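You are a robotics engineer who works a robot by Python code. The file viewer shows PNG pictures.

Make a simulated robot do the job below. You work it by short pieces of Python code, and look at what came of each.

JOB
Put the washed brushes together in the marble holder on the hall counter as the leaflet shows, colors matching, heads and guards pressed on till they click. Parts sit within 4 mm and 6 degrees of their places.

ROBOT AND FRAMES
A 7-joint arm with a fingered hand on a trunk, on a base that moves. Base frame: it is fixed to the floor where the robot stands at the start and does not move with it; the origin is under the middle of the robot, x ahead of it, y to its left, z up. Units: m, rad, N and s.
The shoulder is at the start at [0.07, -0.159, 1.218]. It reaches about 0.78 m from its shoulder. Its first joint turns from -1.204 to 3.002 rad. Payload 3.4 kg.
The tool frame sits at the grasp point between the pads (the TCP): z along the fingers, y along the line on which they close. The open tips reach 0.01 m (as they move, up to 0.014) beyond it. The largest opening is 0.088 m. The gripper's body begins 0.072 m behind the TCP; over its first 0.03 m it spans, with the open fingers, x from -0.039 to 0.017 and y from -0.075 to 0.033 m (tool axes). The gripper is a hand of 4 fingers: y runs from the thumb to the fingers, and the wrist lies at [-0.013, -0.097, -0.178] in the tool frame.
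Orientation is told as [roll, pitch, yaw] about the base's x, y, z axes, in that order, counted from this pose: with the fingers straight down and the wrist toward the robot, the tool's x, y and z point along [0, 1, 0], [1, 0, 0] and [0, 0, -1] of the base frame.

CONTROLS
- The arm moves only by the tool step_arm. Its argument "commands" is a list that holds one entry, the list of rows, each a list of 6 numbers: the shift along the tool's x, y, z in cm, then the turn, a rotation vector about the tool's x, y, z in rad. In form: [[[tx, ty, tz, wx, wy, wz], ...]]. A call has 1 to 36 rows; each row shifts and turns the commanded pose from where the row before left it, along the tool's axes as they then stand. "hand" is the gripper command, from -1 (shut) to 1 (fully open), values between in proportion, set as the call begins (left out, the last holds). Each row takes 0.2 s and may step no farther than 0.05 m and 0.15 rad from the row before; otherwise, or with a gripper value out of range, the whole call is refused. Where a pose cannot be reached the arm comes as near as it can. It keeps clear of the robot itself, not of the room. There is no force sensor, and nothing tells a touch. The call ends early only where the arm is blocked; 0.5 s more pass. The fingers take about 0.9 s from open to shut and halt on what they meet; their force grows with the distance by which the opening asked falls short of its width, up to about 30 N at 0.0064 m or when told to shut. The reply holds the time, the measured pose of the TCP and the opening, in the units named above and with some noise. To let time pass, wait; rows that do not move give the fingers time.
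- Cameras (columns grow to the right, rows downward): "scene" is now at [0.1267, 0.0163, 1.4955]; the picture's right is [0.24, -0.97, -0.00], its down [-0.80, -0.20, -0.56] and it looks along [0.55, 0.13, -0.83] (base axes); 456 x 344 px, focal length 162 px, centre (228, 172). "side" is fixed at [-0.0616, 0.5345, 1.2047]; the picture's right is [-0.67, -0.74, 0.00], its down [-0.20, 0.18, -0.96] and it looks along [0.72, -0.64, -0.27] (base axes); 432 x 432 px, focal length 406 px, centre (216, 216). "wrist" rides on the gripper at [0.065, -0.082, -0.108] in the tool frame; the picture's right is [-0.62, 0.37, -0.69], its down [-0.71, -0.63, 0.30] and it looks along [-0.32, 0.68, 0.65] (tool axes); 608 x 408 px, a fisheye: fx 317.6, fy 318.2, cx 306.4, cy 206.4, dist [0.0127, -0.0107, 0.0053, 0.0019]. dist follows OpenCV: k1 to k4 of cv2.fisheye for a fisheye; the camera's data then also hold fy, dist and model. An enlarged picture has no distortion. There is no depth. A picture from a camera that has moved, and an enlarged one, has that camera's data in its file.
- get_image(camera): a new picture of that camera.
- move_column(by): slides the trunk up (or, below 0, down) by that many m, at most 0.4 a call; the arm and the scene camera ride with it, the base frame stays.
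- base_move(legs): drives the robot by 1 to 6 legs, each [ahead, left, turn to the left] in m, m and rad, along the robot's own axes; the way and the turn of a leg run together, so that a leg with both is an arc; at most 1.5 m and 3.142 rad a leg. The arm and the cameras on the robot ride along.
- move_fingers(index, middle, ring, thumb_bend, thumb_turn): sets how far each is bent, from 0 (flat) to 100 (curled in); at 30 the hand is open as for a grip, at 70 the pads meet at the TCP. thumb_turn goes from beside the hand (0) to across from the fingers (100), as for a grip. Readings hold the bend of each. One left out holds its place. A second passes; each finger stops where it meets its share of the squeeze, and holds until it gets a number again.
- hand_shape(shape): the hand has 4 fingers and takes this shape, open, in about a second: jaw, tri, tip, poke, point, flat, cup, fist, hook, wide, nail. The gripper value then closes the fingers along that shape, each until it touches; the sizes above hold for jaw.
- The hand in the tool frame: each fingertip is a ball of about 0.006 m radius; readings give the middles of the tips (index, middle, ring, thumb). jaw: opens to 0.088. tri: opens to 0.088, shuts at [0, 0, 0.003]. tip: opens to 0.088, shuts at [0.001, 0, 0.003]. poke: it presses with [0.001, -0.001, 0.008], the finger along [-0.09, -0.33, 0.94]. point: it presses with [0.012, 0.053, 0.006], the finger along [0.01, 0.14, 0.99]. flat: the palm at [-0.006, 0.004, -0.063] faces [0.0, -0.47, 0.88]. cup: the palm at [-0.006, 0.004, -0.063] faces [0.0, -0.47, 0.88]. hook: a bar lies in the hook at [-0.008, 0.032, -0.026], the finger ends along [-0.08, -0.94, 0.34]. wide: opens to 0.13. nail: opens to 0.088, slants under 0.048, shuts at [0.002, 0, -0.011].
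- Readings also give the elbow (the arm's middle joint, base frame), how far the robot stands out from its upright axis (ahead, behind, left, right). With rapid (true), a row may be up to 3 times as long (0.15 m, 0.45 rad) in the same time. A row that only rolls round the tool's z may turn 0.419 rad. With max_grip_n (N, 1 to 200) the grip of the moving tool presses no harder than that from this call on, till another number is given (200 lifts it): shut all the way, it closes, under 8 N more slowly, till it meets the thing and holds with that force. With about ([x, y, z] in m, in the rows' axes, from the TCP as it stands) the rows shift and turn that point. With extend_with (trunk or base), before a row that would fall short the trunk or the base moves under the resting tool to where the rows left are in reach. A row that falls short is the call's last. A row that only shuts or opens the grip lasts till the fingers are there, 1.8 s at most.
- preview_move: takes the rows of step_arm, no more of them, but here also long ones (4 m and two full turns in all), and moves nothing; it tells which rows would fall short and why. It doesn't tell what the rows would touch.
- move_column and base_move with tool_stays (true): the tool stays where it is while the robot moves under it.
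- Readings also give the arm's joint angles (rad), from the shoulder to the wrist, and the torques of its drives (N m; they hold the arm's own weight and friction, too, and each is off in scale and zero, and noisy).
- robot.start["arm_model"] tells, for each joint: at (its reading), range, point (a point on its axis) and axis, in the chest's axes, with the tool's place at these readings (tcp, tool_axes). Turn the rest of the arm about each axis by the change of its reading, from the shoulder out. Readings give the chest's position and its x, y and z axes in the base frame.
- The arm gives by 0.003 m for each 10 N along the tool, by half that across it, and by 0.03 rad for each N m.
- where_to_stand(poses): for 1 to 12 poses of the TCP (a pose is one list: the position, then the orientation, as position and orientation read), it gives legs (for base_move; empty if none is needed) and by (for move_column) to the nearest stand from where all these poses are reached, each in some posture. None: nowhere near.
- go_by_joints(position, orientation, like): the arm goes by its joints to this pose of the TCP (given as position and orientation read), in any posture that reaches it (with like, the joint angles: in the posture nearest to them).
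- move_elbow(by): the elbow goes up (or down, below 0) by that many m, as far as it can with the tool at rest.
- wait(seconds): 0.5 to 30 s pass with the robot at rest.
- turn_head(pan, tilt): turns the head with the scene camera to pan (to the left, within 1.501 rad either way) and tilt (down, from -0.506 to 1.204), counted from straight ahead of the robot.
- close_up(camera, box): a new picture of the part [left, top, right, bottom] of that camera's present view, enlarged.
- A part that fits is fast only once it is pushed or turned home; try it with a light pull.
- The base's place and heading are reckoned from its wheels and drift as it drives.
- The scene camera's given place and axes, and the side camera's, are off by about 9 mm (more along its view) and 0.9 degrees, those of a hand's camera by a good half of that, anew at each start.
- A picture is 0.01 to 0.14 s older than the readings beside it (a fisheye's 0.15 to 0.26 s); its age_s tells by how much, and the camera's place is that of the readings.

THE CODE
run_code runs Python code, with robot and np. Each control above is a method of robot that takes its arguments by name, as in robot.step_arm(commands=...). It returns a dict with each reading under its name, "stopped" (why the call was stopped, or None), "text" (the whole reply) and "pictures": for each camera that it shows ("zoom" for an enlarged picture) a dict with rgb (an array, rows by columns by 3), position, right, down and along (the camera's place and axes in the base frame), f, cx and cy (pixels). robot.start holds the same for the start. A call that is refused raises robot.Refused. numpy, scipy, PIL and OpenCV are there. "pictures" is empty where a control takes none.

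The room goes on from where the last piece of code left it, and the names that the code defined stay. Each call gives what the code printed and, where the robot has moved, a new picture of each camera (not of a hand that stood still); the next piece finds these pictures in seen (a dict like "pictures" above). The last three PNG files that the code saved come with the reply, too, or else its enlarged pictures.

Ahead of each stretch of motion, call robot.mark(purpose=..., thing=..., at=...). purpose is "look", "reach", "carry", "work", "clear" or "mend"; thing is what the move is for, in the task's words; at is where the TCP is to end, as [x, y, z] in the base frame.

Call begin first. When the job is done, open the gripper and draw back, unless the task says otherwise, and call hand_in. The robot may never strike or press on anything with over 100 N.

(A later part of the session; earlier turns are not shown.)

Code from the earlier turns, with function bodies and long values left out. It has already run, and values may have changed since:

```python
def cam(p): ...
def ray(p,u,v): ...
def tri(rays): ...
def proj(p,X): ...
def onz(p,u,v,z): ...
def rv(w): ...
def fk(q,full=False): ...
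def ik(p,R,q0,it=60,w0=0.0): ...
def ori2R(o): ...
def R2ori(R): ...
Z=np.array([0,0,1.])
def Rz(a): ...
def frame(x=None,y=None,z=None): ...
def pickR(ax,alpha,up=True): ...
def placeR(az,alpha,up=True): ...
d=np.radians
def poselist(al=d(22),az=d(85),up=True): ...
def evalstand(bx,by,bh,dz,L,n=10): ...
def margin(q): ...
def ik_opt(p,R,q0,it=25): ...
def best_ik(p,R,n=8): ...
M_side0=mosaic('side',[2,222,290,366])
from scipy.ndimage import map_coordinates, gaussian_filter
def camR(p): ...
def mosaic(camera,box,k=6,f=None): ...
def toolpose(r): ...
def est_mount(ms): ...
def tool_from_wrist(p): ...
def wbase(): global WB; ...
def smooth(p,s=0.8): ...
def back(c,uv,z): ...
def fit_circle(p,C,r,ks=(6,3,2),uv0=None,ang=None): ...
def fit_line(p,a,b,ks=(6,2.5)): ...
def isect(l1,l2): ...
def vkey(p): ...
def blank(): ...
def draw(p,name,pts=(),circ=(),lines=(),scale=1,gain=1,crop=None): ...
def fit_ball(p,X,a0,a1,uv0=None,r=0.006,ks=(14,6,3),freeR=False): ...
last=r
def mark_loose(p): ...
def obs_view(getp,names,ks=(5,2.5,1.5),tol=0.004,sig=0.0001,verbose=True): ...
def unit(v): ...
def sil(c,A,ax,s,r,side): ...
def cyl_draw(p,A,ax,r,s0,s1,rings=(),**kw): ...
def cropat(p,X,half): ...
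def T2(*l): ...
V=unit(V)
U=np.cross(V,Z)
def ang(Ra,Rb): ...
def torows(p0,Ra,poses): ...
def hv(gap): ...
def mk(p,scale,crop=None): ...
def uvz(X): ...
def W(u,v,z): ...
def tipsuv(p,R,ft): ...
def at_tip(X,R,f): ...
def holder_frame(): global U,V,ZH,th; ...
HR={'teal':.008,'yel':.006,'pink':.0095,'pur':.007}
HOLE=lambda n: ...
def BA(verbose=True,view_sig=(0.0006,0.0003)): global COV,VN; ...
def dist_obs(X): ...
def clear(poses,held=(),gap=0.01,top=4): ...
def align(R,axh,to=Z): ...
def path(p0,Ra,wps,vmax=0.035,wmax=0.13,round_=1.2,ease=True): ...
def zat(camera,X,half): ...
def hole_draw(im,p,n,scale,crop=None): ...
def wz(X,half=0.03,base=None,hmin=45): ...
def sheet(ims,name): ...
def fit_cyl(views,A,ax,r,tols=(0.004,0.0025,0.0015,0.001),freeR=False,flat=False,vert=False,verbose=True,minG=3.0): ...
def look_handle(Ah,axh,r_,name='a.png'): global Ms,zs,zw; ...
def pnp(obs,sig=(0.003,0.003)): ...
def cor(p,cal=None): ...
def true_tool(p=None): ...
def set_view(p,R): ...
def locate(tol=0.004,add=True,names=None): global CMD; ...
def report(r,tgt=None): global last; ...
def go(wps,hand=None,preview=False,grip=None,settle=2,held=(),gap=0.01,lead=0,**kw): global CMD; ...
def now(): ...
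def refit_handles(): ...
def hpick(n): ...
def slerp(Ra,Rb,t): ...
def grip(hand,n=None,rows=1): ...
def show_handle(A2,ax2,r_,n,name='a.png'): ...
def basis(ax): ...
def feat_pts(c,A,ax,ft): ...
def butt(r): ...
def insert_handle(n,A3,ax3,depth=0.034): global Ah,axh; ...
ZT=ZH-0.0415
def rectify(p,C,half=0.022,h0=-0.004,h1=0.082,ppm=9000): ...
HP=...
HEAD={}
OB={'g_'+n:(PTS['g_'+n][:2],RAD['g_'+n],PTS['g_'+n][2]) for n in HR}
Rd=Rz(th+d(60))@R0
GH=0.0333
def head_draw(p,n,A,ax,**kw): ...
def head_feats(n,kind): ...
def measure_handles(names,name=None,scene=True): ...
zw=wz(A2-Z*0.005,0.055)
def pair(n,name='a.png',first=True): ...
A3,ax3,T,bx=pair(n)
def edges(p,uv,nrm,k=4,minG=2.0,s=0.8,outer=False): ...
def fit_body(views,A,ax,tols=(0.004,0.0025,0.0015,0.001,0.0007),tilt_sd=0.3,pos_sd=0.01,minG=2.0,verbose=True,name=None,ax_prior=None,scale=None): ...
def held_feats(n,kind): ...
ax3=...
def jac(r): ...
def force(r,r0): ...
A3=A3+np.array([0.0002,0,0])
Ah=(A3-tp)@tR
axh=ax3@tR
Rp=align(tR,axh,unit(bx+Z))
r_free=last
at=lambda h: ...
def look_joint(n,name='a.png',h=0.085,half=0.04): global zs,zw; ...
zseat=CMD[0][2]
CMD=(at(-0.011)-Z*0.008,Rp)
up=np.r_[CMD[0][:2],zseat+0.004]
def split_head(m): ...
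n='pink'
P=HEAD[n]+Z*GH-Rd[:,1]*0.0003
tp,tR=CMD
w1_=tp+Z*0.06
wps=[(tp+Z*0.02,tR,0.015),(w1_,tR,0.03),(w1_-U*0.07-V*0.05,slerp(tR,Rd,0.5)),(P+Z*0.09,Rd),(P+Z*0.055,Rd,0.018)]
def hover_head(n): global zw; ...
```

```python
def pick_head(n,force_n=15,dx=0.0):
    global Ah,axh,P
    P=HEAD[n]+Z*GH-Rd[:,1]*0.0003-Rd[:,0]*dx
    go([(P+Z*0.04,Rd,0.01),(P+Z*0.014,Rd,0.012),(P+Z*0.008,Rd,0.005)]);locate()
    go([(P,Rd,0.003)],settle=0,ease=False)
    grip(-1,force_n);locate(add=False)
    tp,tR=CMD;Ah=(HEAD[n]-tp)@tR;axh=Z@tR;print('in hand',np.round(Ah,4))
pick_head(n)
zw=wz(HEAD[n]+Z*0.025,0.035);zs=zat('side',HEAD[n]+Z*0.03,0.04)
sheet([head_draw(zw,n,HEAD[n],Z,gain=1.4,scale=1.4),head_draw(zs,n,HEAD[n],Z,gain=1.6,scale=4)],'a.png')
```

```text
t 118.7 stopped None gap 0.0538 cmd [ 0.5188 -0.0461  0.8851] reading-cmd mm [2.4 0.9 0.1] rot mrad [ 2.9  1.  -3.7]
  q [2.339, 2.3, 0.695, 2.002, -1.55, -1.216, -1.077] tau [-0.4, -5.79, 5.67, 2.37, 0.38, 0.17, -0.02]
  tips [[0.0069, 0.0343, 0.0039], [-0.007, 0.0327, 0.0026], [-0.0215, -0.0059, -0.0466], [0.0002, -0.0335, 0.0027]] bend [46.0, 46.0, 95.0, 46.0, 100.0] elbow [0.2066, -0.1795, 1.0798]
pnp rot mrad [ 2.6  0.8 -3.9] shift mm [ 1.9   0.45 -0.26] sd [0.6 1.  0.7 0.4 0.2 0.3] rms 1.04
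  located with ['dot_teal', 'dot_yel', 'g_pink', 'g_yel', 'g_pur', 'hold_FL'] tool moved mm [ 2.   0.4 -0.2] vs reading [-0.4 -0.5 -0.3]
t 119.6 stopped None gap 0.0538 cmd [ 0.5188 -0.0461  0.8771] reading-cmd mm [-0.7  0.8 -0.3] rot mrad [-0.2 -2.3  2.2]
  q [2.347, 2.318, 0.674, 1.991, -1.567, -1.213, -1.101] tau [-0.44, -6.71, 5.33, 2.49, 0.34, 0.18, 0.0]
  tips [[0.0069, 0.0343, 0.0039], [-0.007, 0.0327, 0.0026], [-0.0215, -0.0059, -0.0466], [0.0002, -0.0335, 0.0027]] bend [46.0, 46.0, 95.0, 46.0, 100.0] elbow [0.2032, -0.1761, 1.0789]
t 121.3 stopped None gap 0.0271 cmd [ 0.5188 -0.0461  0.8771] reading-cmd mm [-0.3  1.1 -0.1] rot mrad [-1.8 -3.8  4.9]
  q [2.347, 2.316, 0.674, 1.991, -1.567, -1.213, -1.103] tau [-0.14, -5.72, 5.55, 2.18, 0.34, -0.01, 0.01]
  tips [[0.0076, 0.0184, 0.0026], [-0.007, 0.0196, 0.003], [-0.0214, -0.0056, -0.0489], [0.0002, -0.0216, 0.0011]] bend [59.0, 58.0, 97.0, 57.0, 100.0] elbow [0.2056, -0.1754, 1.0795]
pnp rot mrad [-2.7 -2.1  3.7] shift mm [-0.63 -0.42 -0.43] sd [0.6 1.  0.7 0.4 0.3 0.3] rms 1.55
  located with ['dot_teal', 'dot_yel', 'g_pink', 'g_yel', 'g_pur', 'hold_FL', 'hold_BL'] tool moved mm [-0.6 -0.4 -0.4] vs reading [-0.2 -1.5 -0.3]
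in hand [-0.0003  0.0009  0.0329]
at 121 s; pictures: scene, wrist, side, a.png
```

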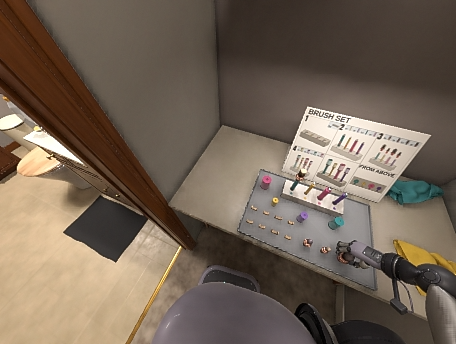

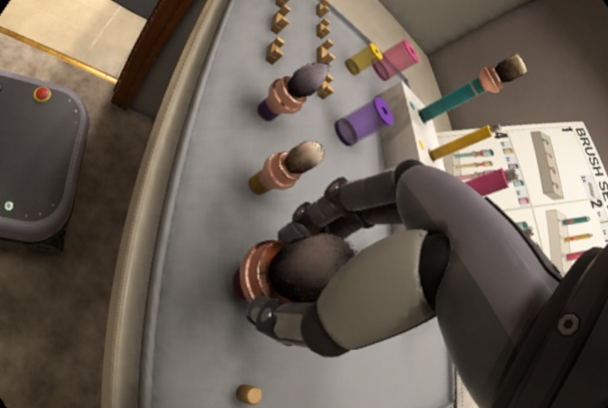

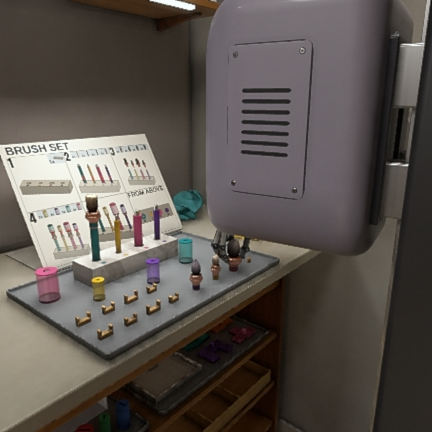

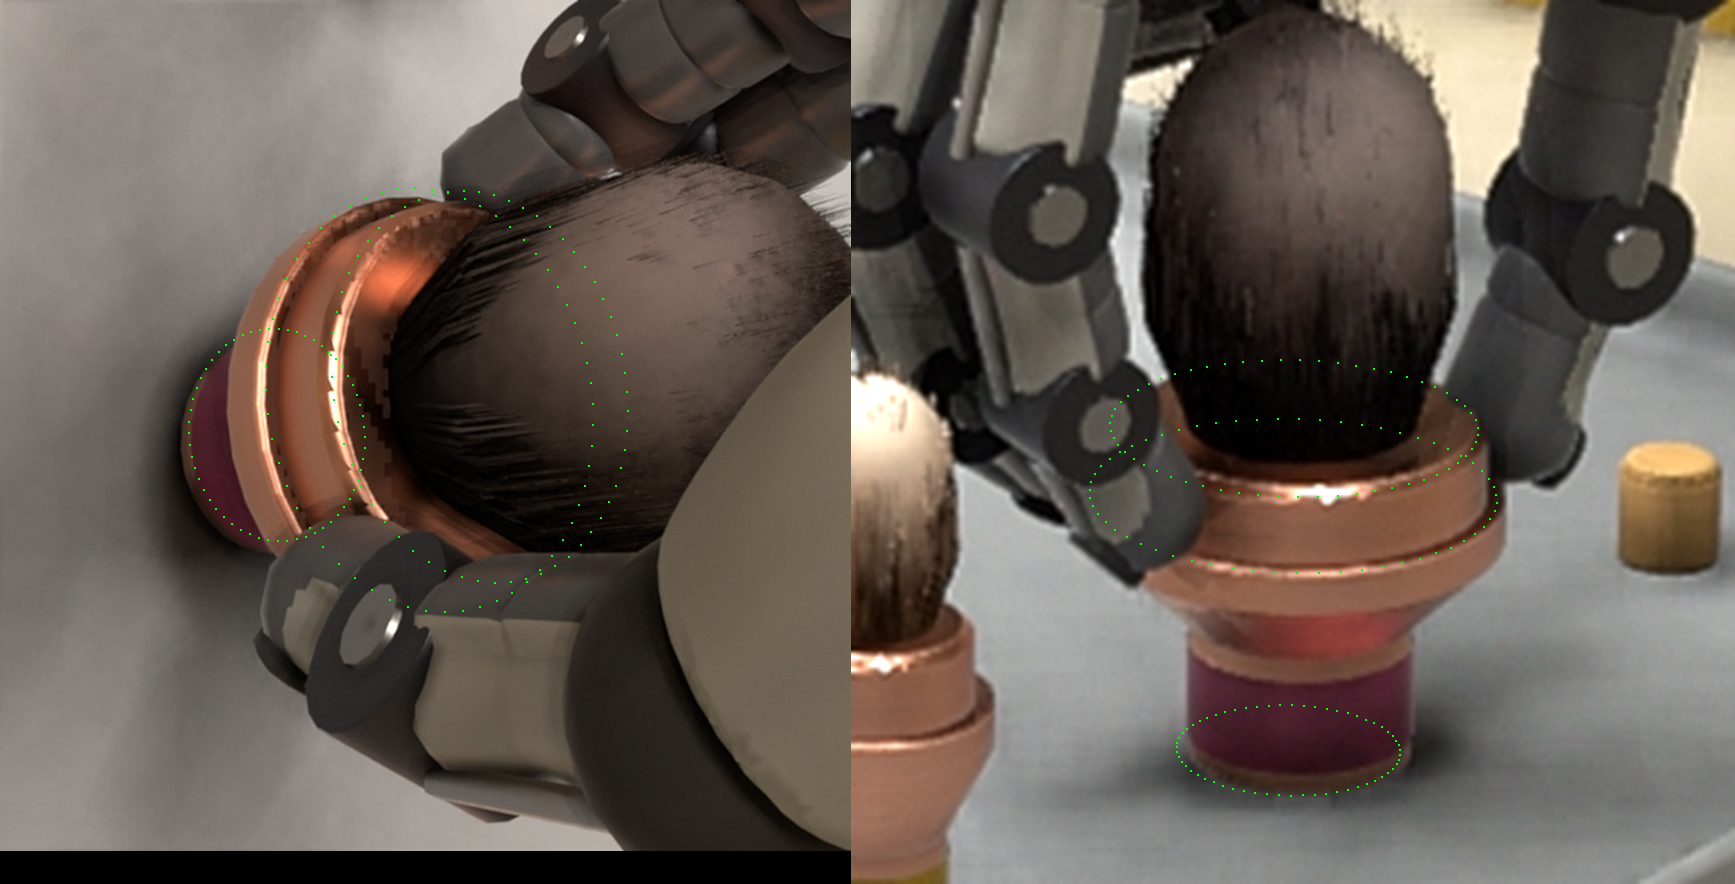

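```python
def score(views,A,ax):
    t=0
    for p,fts in views:
        c=cor(p);mm=((A-c['position'])@c['along'])/p['f'];sg=max(1.0,0.0003/mm);sm=smooth(p,round(sg,1))
        for ft in fts:
            X,n_=feat_pts(c,A,ax,(ft[0].rstrip('O'),)+tuple(ft[1:]));uv=np.atleast_2d(proj(c,X))-0.5
            a=uv+n_*sg;b=uv-n_*sg
            g=np.linalg.norm([map_coordinates(ch,a.T[::-1],order=1,mode='nearest')-map_coordinates(ch,b.T[::-1],order=1,mode='nearest') for ch in sm],axis=0)
            t+=np.mean(np.sqrt(np.minimum(g,40)))
    return t
def held_feats(n,kind):
    rb,rr,rs,rbr,ht=HP[n]
    if kind=='side': return [('sil',np.linspace(0.002,0.009,8),rb),('ring',0,rb-0.0002,0,60,10),('ring',0.0108,rb,0,70,10),('sil',np.linspace(0.041,0.047,6),rbr-0.0001)]
    if kind=='wrist': return [('cap',[(0.0218,rr-0.0002),(0.0245,rr-0.0001)],-1,25,100),('ring',0.0015,rb,0,60,14),('sil',np.linspace(0.041,0.047,6),rbr,(-1,))]
def fit_head(n,A2,ax2,name=None):
    zs_=zat('side',A2+ax2*0.025,0.04);zw_=wz(A2+ax2*0.018,0.034);views=[(zs_,held_feats(n,'side')),(zw_,held_feats(n,'wrist'))]
    tR=CMD[1];G=A2+ax2*0.03;res_=[]
    for a in(-8,-4,0,4,8):
        for b in(-3,3):
            ax_=unit(ax2+tR[:,0]*np.tan(d(a))+tR[:,1]*np.tan(d(b)))
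            try: A_,ax_=fit_body(views,G-ax_*0.03,ax_,tols=(0.002,0.0012,0.0007),tilt_sd=0.1,verbose=False)
            except Exception as e: continue
            res_.append((score(views,A_,ax_),A_,ax_))
    res_.sort(key=lambda x:-x[0]);print([(round(s,1),np.round(np.degrees(a[:2]),1).tolist()) for s,_,a in res_[:6]])
    A3,ax3=fit_body(views,res_[0][1],res_[0][2],tols=(0.0007,0.0005),tilt_sd=0.1)
    rb,rr,rs,rbr,ht=HP[n];ims=[]
    for p in(zw_,zs_):
        c=cor(p);ims.append(draw(p,None,scale=900/p['rgb'].shape[0],gain=1.4,circ=[(A3,rb,ax3),(A3+ax3*0.0108,rb,ax3),(A3+ax3*0.025,rr,ax3),(A3+ax3*0.0315,rs,ax3)],lines=[tuple(sil(c,A3,ax3,np.array([0.04,0.05]),rbr,sd)[0]) for sd in(1,-1)]))
    if name: sheet(ims,name)
    return A3,ax3
def fit_handle(n,name=None,s1=0.098):
    r_=HR[n];H=HOLE(n);z1=zat('side',H+Z*0.04,0.05);z2=wz(H+Z*0.045,0.05)
    return fit_body([(z1,[('sil',np.linspace(0.045,0.1,20),r_),('ring',0.1032,r_-0.0002,0,60,10)]),(z2,[('sil',np.linspace(0.05,s1,20),r_)])],H-Z*0.0335,Z,tols=(0.003,0.002,0.001,0.0007),tilt_sd=0.05,pos_sd=0.0007,name=name,scale=None)
def carry_head(n):
    global A3,ax3,T,bx,r_free
    OB.pop('h_'+n,None);OB.pop('hb_'+n,None)
    Rp=align(Rd,axh);H=HOLE(n);pre=H+Z*(0.0825+0.010)-Rp@Ah
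    held=[(Ah+axh*0.008,HP[n][0]),(Ah+axh*0.024,HP[n][1])];tp,tR=CMD
    wps=[(tp+Z*0.014,tR,0.007),(tp+Z*0.10,tR,0.03),(pre+Z*0.025-U*0.05,Rp),(pre+Z*0.015,Rp,0.025),(pre,Rp,0.007)]
    clear(path(tp,tR,wps)[3:],held,gap=2*HP[n][2]-0.006);clear([(pre-Z*0.025,Rp)],gap=2*HP[n][2]+0.018)
    robot.mark(purpose='carry',thing={'pink':'pink','yel':'yellow','pur':'purple'}[n]+' brush head',at=list(pre-Z*0.022))
    go(wps);locate();r_free=last
    tp,tR=CMD;B,bx=fit_handle(n,'b.png');T=B+bx*0.1155
    A3,ax3=fit_head(n,tp+tR@Ah,tR@axh,'a.png')
    print('pin top - hole',np.round((T-H)*1e3,1),'head foot - pin top',np.round((A3-T)*1e3,1),'head tilt',np.round(np.degrees(ax3[:2]),1),'handle tilt',np.round(np.degrees(bx[:2]),1))
carry_head(n)
```

```text
clearance: [(('held0', 's_pink'), 7, 12), (('held1', 's_pink'), 15, 12), (('m_tip', 's_pink'), 35, 12), (('i_tip', 's_pink'), 35, 12)]
clearance: [(('i_tip', 's_yel'), 20, 0), (('m_tip', 's_pink'), 20, 0), (('i_tip', 's_pink'), 20, 0), (('t_tip', 's_pink'), 21, 0)]
t 126.0 stopped None gap 0.0257 cmd [0.6909 0.0826 1.0108] reading-cmd mm [ 1.5 -1.7  1.6] rot mrad [-1.  -2.  -3.6]
  q [2.272, 1.199, 0.609, 1.665, -0.862, -0.763, -0.855] tau [8.51, -5.18, 6.55, -1.28, 0.28, 0.19, 0.04]
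  tips [[0.0085, 0.0177, 0.0025], [-0.0078, 0.0194, 0.0031], [-0.0206, -0.0041, -0.0559], [0.0002, -0.0216, 0.0011]] bend [59.0, 58.0, 100.0, 57.0, 100.0] elbow [0.421, -0.1494, 1.2721]
pnp rot mrad [-0.7 -0.4 -3.9] shift mm [ 0.8 -0.3 -0.4] sd [0.7 1.3 0.3 0.3 0.2 0.1] rms 0.61
  located with ['dot_teal', 'dot_yel', 'dot_pink', 'dot_pur', 'g_pink', 'g_yel', 'g_pur', 'g_teal', 'hold_FL'] tool moved mm [ 1.  -0.7 -0.4] vs reading [-0.4  1.  -2. ]
body [0.6916 0.0838 0.8526] [1.1e-03 2.0e-04 1.0e+00] sd [0.2  0.12 0.08 2.52 1.62] res mm [('sid', 'sil', 40, 0.12), ('sid', 'ring', 10, 0.06), ('wri', 'sil', 40, 0.1)]
[(np.float32(37.6), [2.7, 0.8]), (np.float32(37.6), [2.8, 0.8]), (np.float32(37.5), [5.1, -0.4]), (np.float32(37.4), [5.1, -0.3]), (np.float32(31.3), [-6.3, 6.2]), (np.float32(30.0), [0.7, -4.1])]
body [0.6903 0.0812 0.9776] [0.0482 0.0123 0.9988] sd [0.08 0.06 0.05 2.83 2.19] res mm [('sid', 'sil', 16, 0.05), ('sid', 'ring', 10, 0.04), ('sid', 'ring', 8, 0.06), ('sid', 'sil', 11, 0.21), ('wri', 'cap', 14, 0.06), ('wri', 'ring', 12, 0.21), ('wri', 'sil', 6, 0.05)]
pin top - hole [ 0.2  0.6 82.7] head foot - pin top [-1.4 -2.7  9.6] head tilt [2.8 0.7] handle tilt [0.1 0. ]
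at 126 s; pictures: scene, wrist, side, b.png, a.png
```

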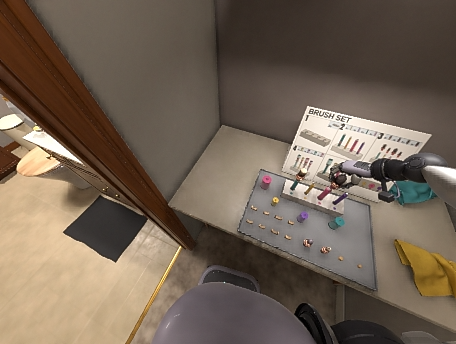

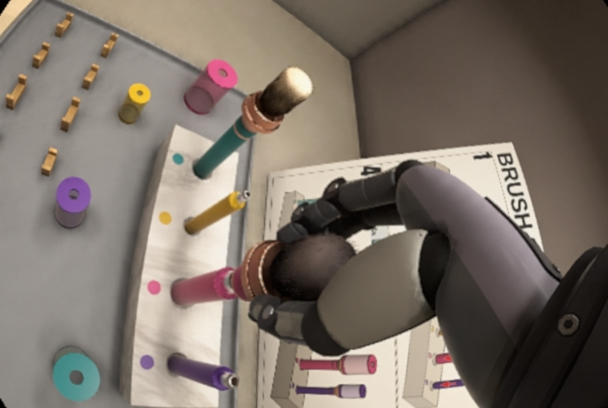

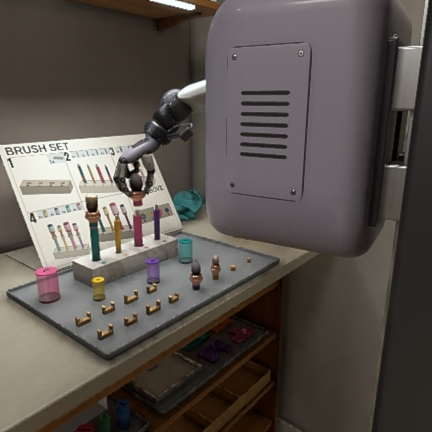

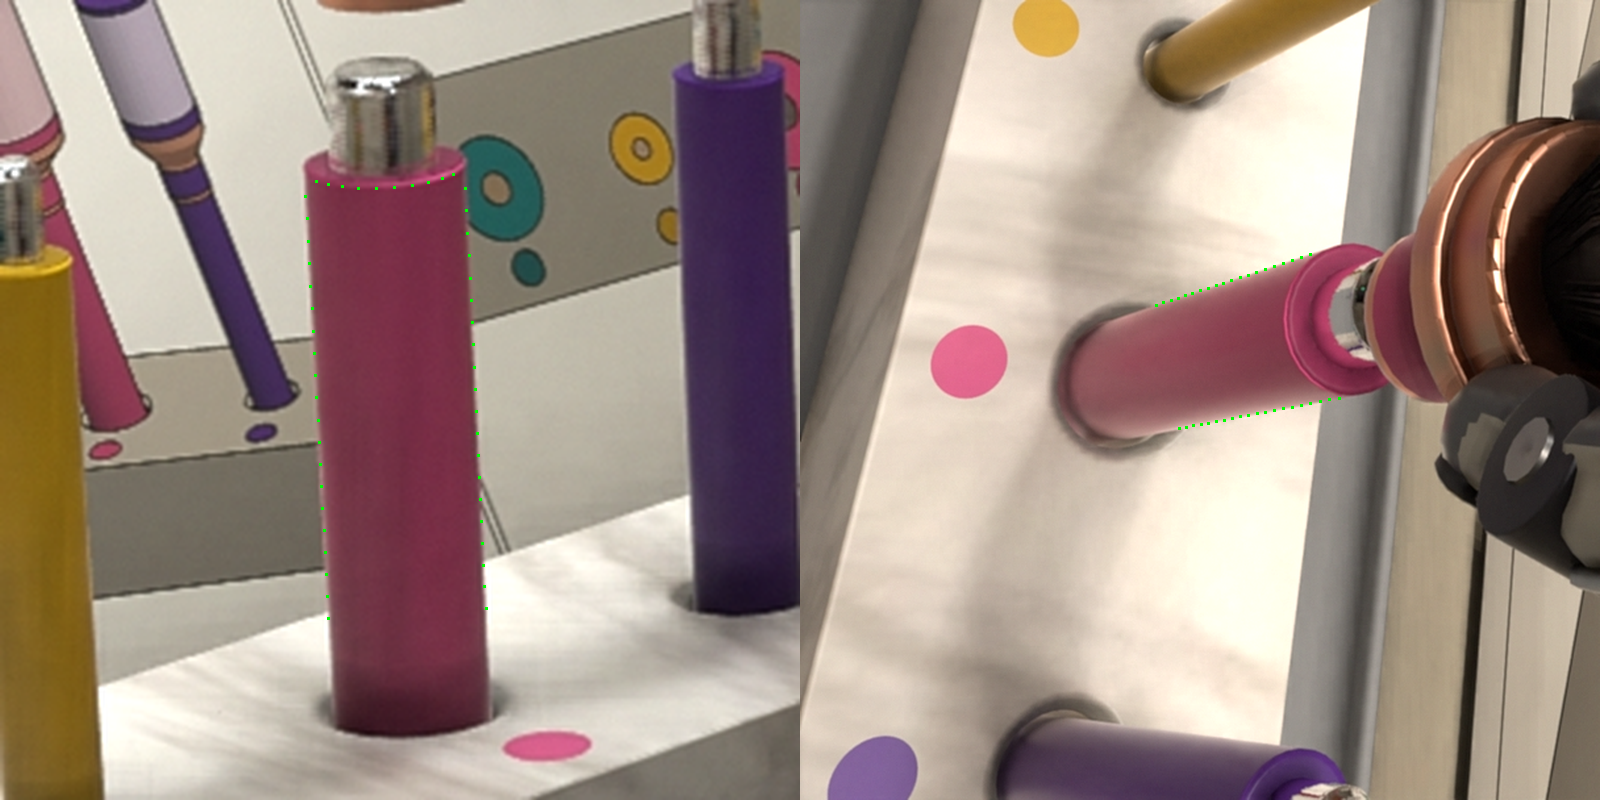

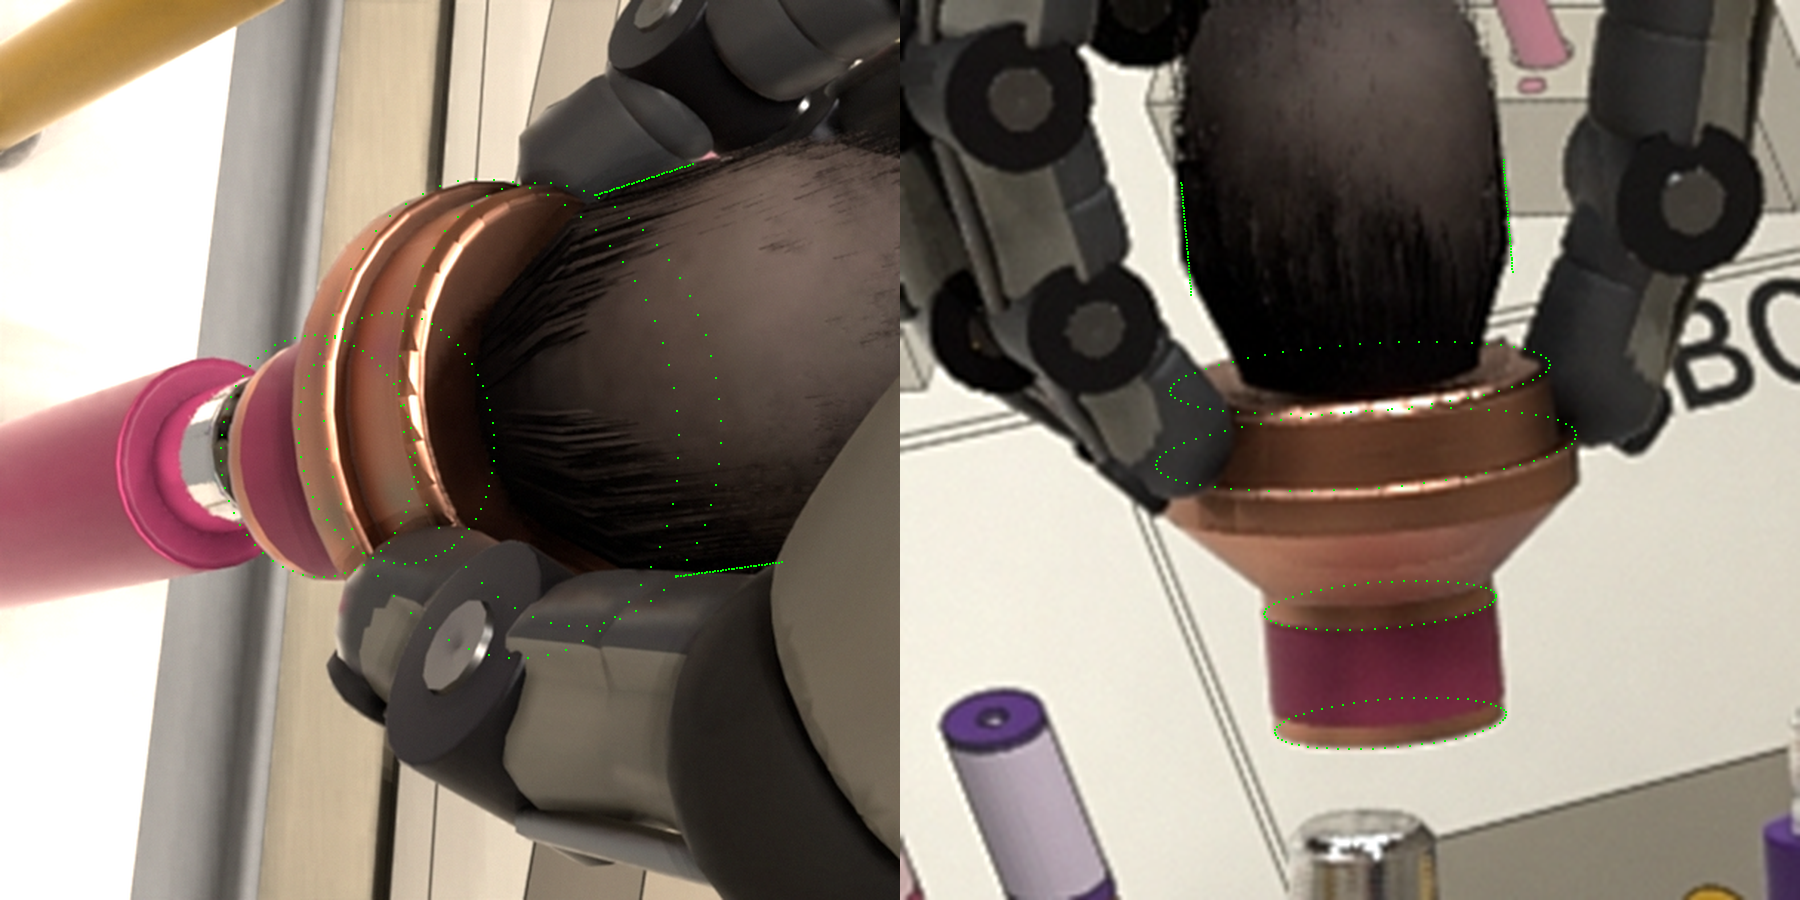

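```python
def held_feats(n,kind):
    rb,rr,rs,rbr,ht=HP[n]
    if kind=='side': return [('sil',np.linspace(0.002,0.009,8),rb),('ring',0,rb-0.0002,0,60,10),('ring',0.0108,rb,0,70,10),('sil',np.linspace(0.043,0.049,6),rbr-0.0001)]
    if kind=='wrist': return [('cap',[(0.0218,rr-0.0002),(0.0245,rr-0.0001)],-1,25,100),('ring',0.0015,rb,0,60,14),('ring',0.0001,rb-0.0002,0,60,14),('sil',np.linspace(0.003,0.006,4),rb),('sil',np.linspace(0.043,0.049,6),rbr,(-1,))]
def fit_head(n,A2,ax2,name=None):
    zs_=zat('side',A2+ax2*0.025,0.04);zw_=wz(A2+ax2*0.018,0.034);views=[(zs_,held_feats(n,'side')),(zw_,held_feats(n,'wrist'))]
    tR=CMD[1];G=A2+ax2*0.03;res_=[]
    for a in(-8,-6,-4,-2,0,2,4,6,8):
        for b in(-3,0,3):
            ax_=unit(ax2+tR[:,0]*np.tan(d(a))+tR[:,1]*np.tan(d(b)))
            try: A_,ax_=fit_body(views,G-ax_*0.03,ax_,tols=(0.0016,0.0008,0.0005),tilt_sd=0.1,verbose=False)
            except Exception as e: continue
            res_.append((score(views,A_,ax_),A_,ax_))
    res_.sort(key=lambda x:-x[0]);print([(round(float(s),1),np.round(np.degrees(a[:2]),1).tolist()) for s,_,a in res_[:8]])
    A3,ax3=fit_body(views,res_[0][1],res_[0][2],tols=(0.0005,0.0004),tilt_sd=0.1)
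    rb,rr,rs,rbr,ht=HP[n];ims=[]
    for p in(zw_,zs_):
        c=cor(p);ims.append(draw(p,None,scale=900/p['rgb'].shape[0],gain=1.4,circ=[(A3,rb,ax3),(A3+ax3*0.0108,rb,ax3),(A3+ax3*0.025,rr,ax3),(A3+ax3*0.0315,rs,ax3)],lines=[tuple(sil(c,A3,ax3,np.array([0.04,0.05]),rbr,sd)[0]) for sd in(1,-1)]))
    if name: sheet(ims,name)
    return A3,ax3
A3,ax3=fit_head(n,A3,ax3,'a.png')
print('head foot - pin top',np.round((A3-T)*1e3,1),'head tilt',np.round(np.degrees(ax3[:2]),1))
```

```text
[(46.0, [3.5, 1.2]), (45.7, [4.7, -0.6]), (45.6, [5.0, -0.8]), (45.6, [2.1, 0.8]), (45.5, [2.1, 0.7]), (45.4, [2.3, 0.8]), (45.3, [2.3, 0.7]), (45.3, [2.0, 0.9])]
body [0.6902 0.0812 0.9776] [0.0498 0.0125 0.9987] sd [0.06 0.04 0.05 2.31 1.67] res mm [('sid', 'sil', 16, 0.1), ('sid', 'ring', 10, 0.04), ('sid', 'ring', 8, 0.11), ('sid', 'sil', 11, 0.21), ('wri', 'cap', 13, 0.09), ('wri', 'ring', 9, 0.12), ('wri', 'ring', 9, 0.09), ('wri', 'sil', 6, 0.06), ('wri', 'sil', 6, 0.04)]
head foot - pin top [-1.5 -2.7  9.5] head tilt [2.9 0.7]
at 126 s; pictures: a.png
```

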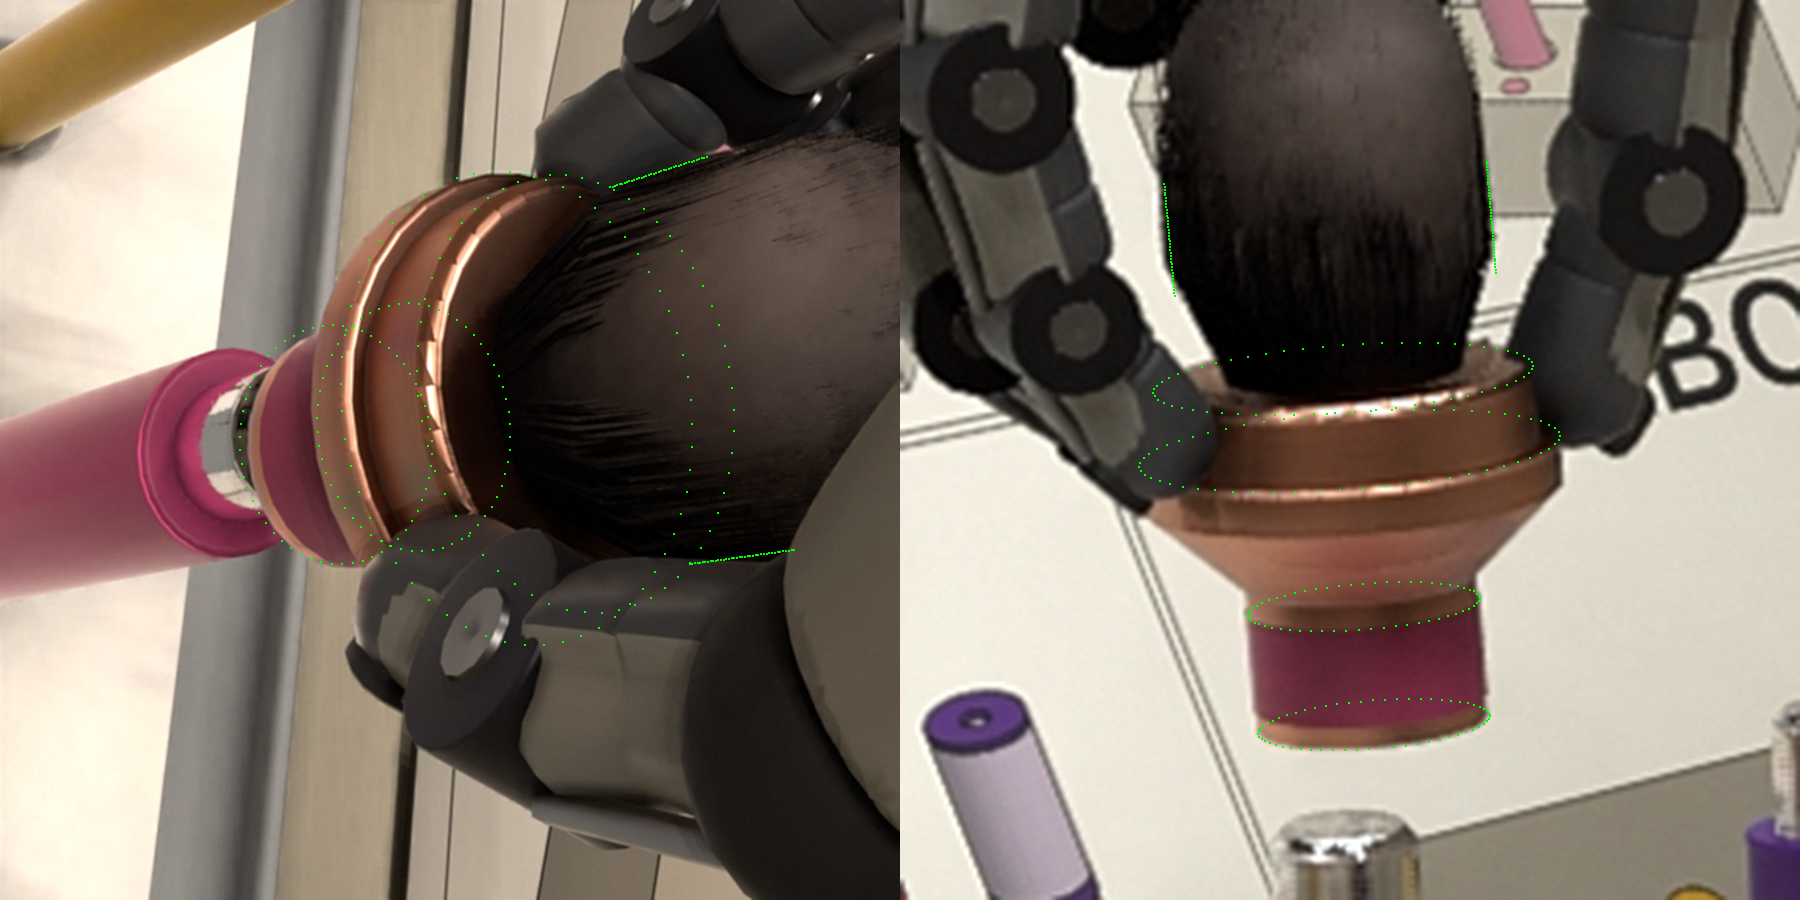

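```python
A3c=A3+np.array([0.0006,0.0001,0]);ax3c=unit(np.array([0.037,0.014,1]))
tp,tR=CMD;Ah=(A3c-tp)@tR;axh=ax3c@tR;up=unit(bx+Z);Rp=align(tR,axh,up)
at=lambda h:T+up*h-Rp@Ah
robot.mark(purpose='work',thing='pink brush head',at=list(at(-0.017)))
go([(at(.006),Rp,.004),(at(.003),Rp,.003),(at(-.011),Rp,.003)],round_=0.5,wmax=0.04)
force(last,r_free);look_joint(n)
```

```text
t 128.4 stopped None gap 0.0258 cmd [0.6916 0.084  0.9899] reading-cmd mm [-0.3  1.5  4.2] rot mrad [ 5.1 -5.1  2.5]
  q [2.227, 1.213, 0.607, 1.686, -0.862, -0.677, -0.897] tau [4.62, -5.38, 4.13, -1.19, 0.03, -0.21, -0.03]
  tips [[0.0063, 0.0175, 0.0036], [-0.0069, 0.0191, 0.0025], [-0.0206, -0.0041, -0.0559], [0.0002, -0.0216, 0.0011]] bend [59.0, 59.0, 100.0, 56.0, 100.0] elbow [0.4221, -0.1505, 1.2646]
  force on hand (N) [-0.1 -0.6  7.1]
at 128 s; pictures: scene, wrist, side, a.png
```

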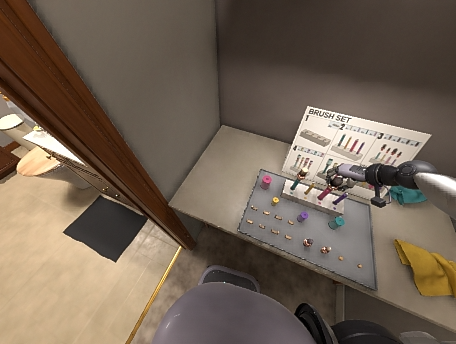

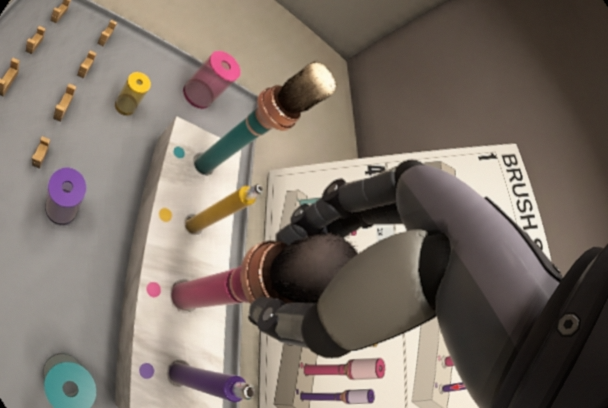

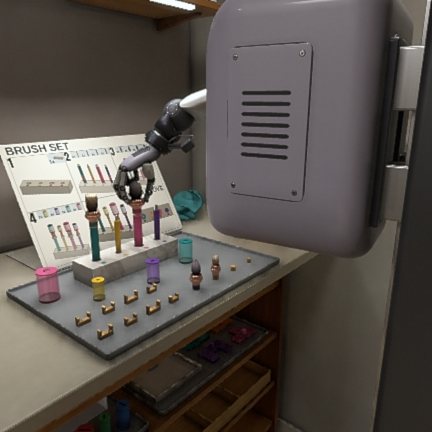

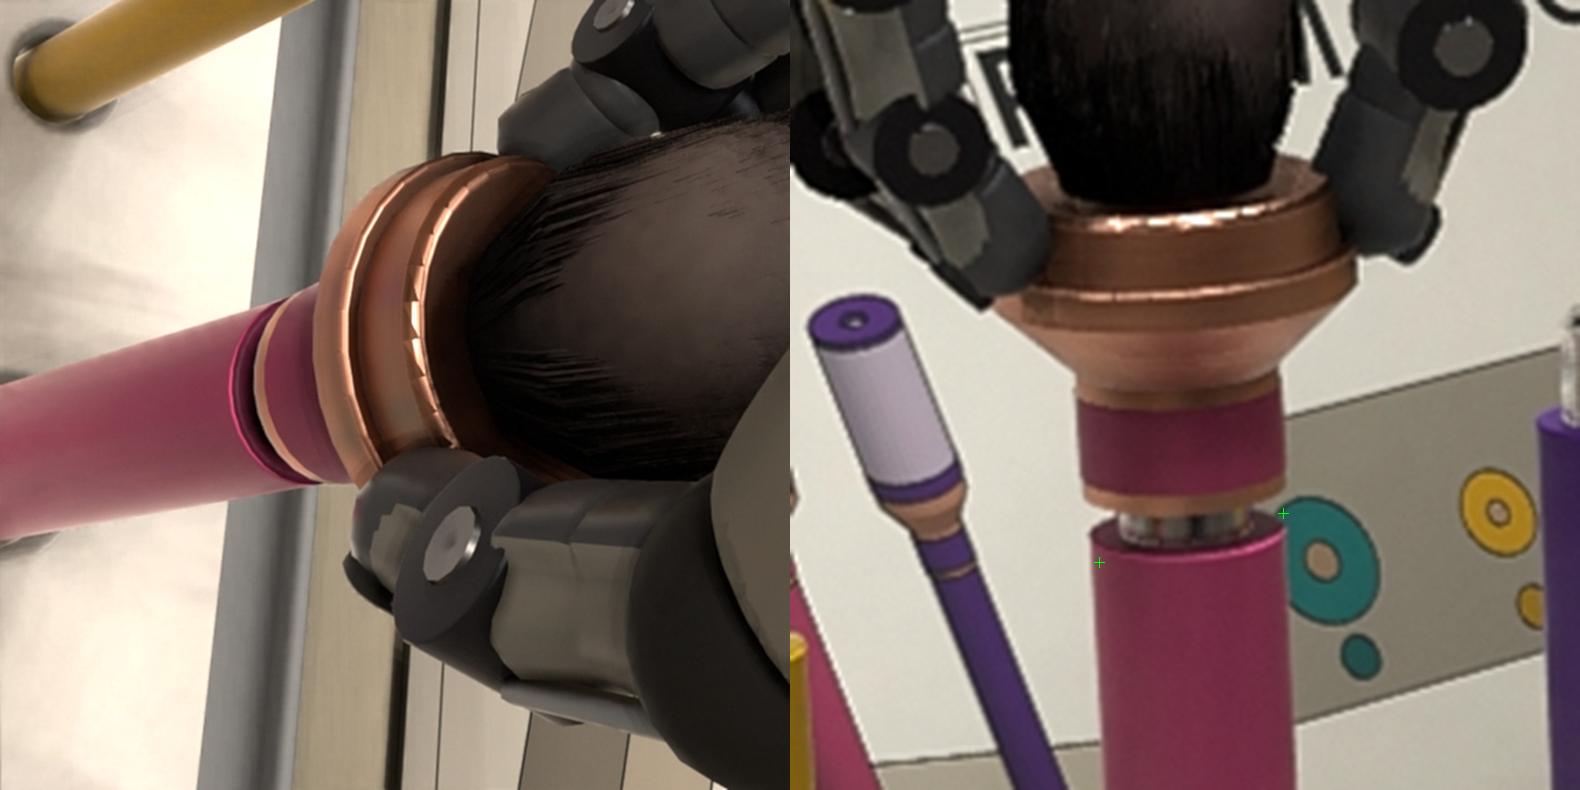

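```python
go([(at(-.019),Rp,.002)],vmax=0.002,ease=False)
force(last,r_free);look_joint(n)
```

```text
t 129.7 stopped None gap 0.0261 cmd [0.6916 0.084  0.9819] reading-cmd mm [-0.9  3.2  8.5] rot mrad [ 5.6 -6.6  0.8]
  q [2.21, 1.208, 0.607, 1.684, -0.857, -0.66, -0.906] tau [3.12, -4.04, 1.77, -0.12, -0.3, -0.6, 0.02]
  tips [[0.0063, 0.0175, 0.0036], [-0.0079, 0.0179, 0.003], [-0.0206, -0.0041, -0.0559], [0.0008, -0.0214, 0.0023]] bend [60.0, 59.0, 100.0, 56.0, 100.0] elbow [0.4233, -0.1508, 1.268]
  force on hand (N) [ 0.4 -0.9 12.7]
at 130 s; pictures: scene, wrist, side, a.png
```

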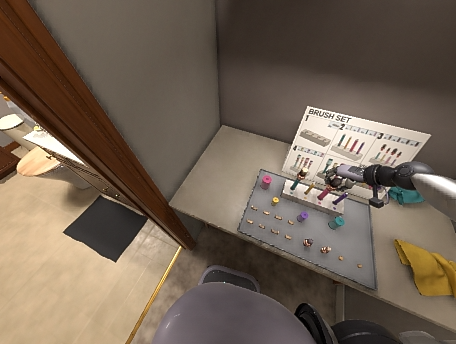

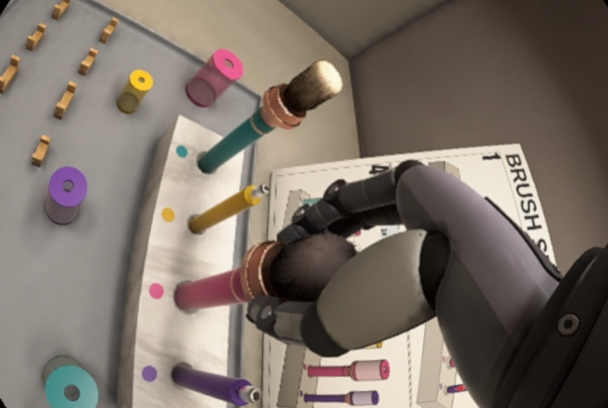

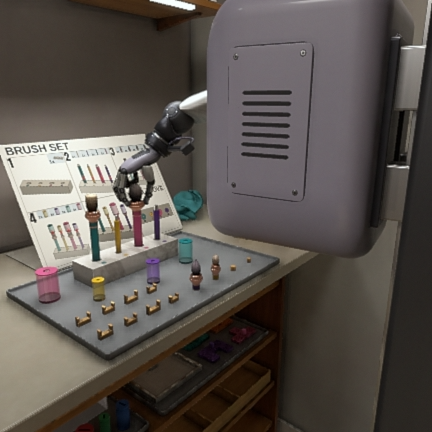

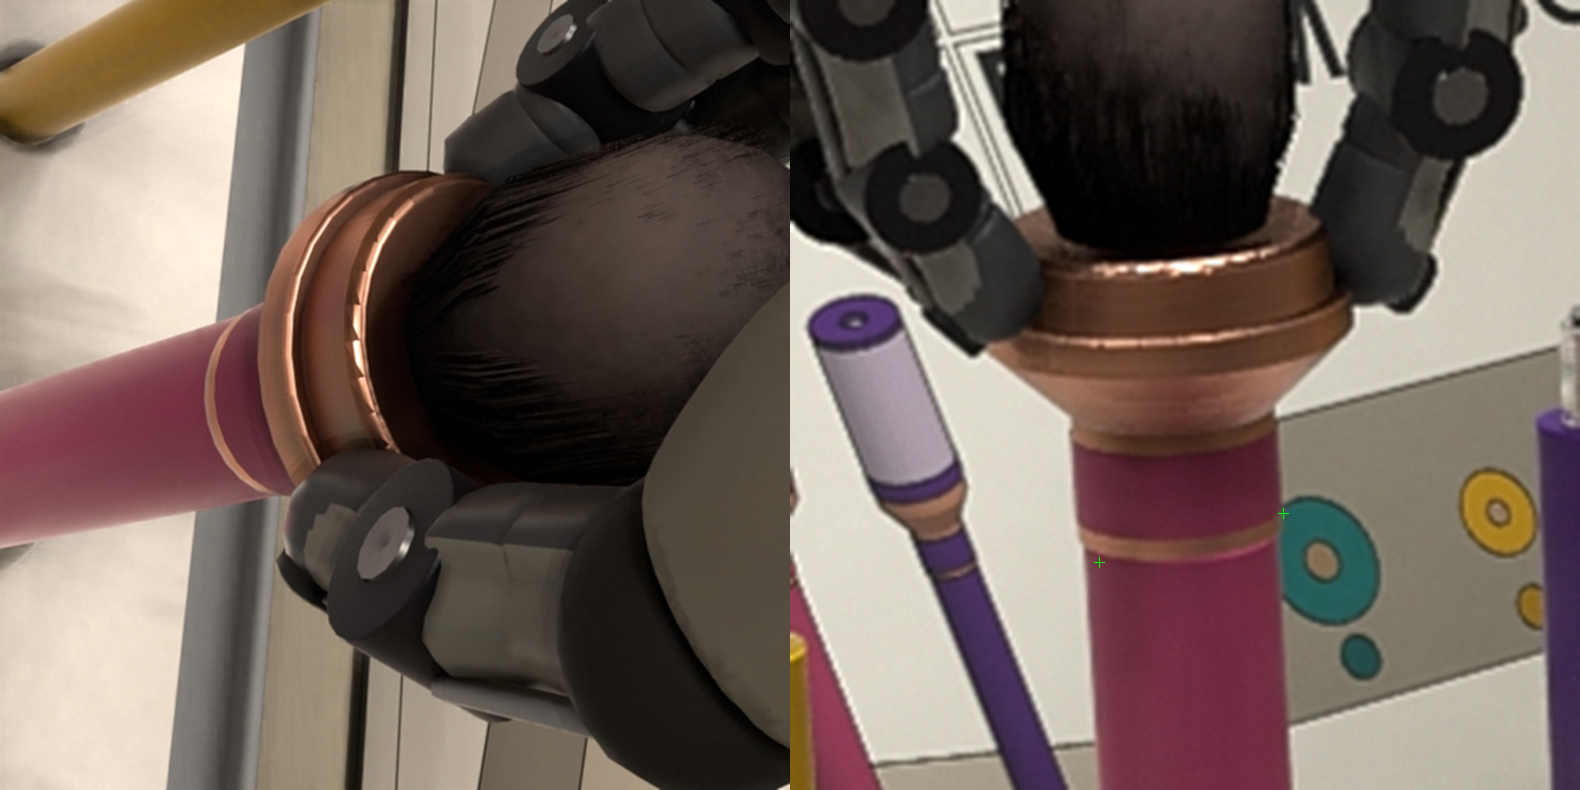

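```python
robot.mark(purpose='work',thing='pink brush head',at=list(at(-0.008)))
go([(at(-.008),Rp,.004)])
force(last,r_free)
zs=zat('side',HOLE(n)+Z*0.055,0.07);zw=wz(HOLE(n)+Z*0.06,0.06)
sheet([draw(zw,None,gain=1.3,scale=1.3),draw(zs,None,gain=1.3,scale=790/zs['rgb'].shape[0],pts=[HOLE(n)+Z*0.07+V*0.012,HOLE(n)+Z*0.07-V*0.012])],'b.png')
look_joint(n)
```

```text
t 131.2 stopped None gap 0.0257 cmd [0.6916 0.084  0.9929] reading-cmd mm [-0.1  0.6  1.6] rot mrad [2.7 1.1 2.1]
  q [2.234, 1.215, 0.599, 1.691, -0.866, -0.679, -0.892] tau [8.31, -5.04, 6.69, -1.35, 0.32, 0.19, 0.04]
  tips [[0.0069, 0.0183, 0.0022], [-0.008, 0.0189, 0.003], [-0.0206, -0.0041, -0.0559], [0.0003, -0.0216, 0.0024]] bend [59.0, 58.0, 100.0, 56.0, 100.0] elbow [0.4194, -0.1515, 1.2696]
  force on hand (N) [ 0.1 -0.  -0.2]
at 131 s; pictures: scene, wrist, side, b.png, a.png
```

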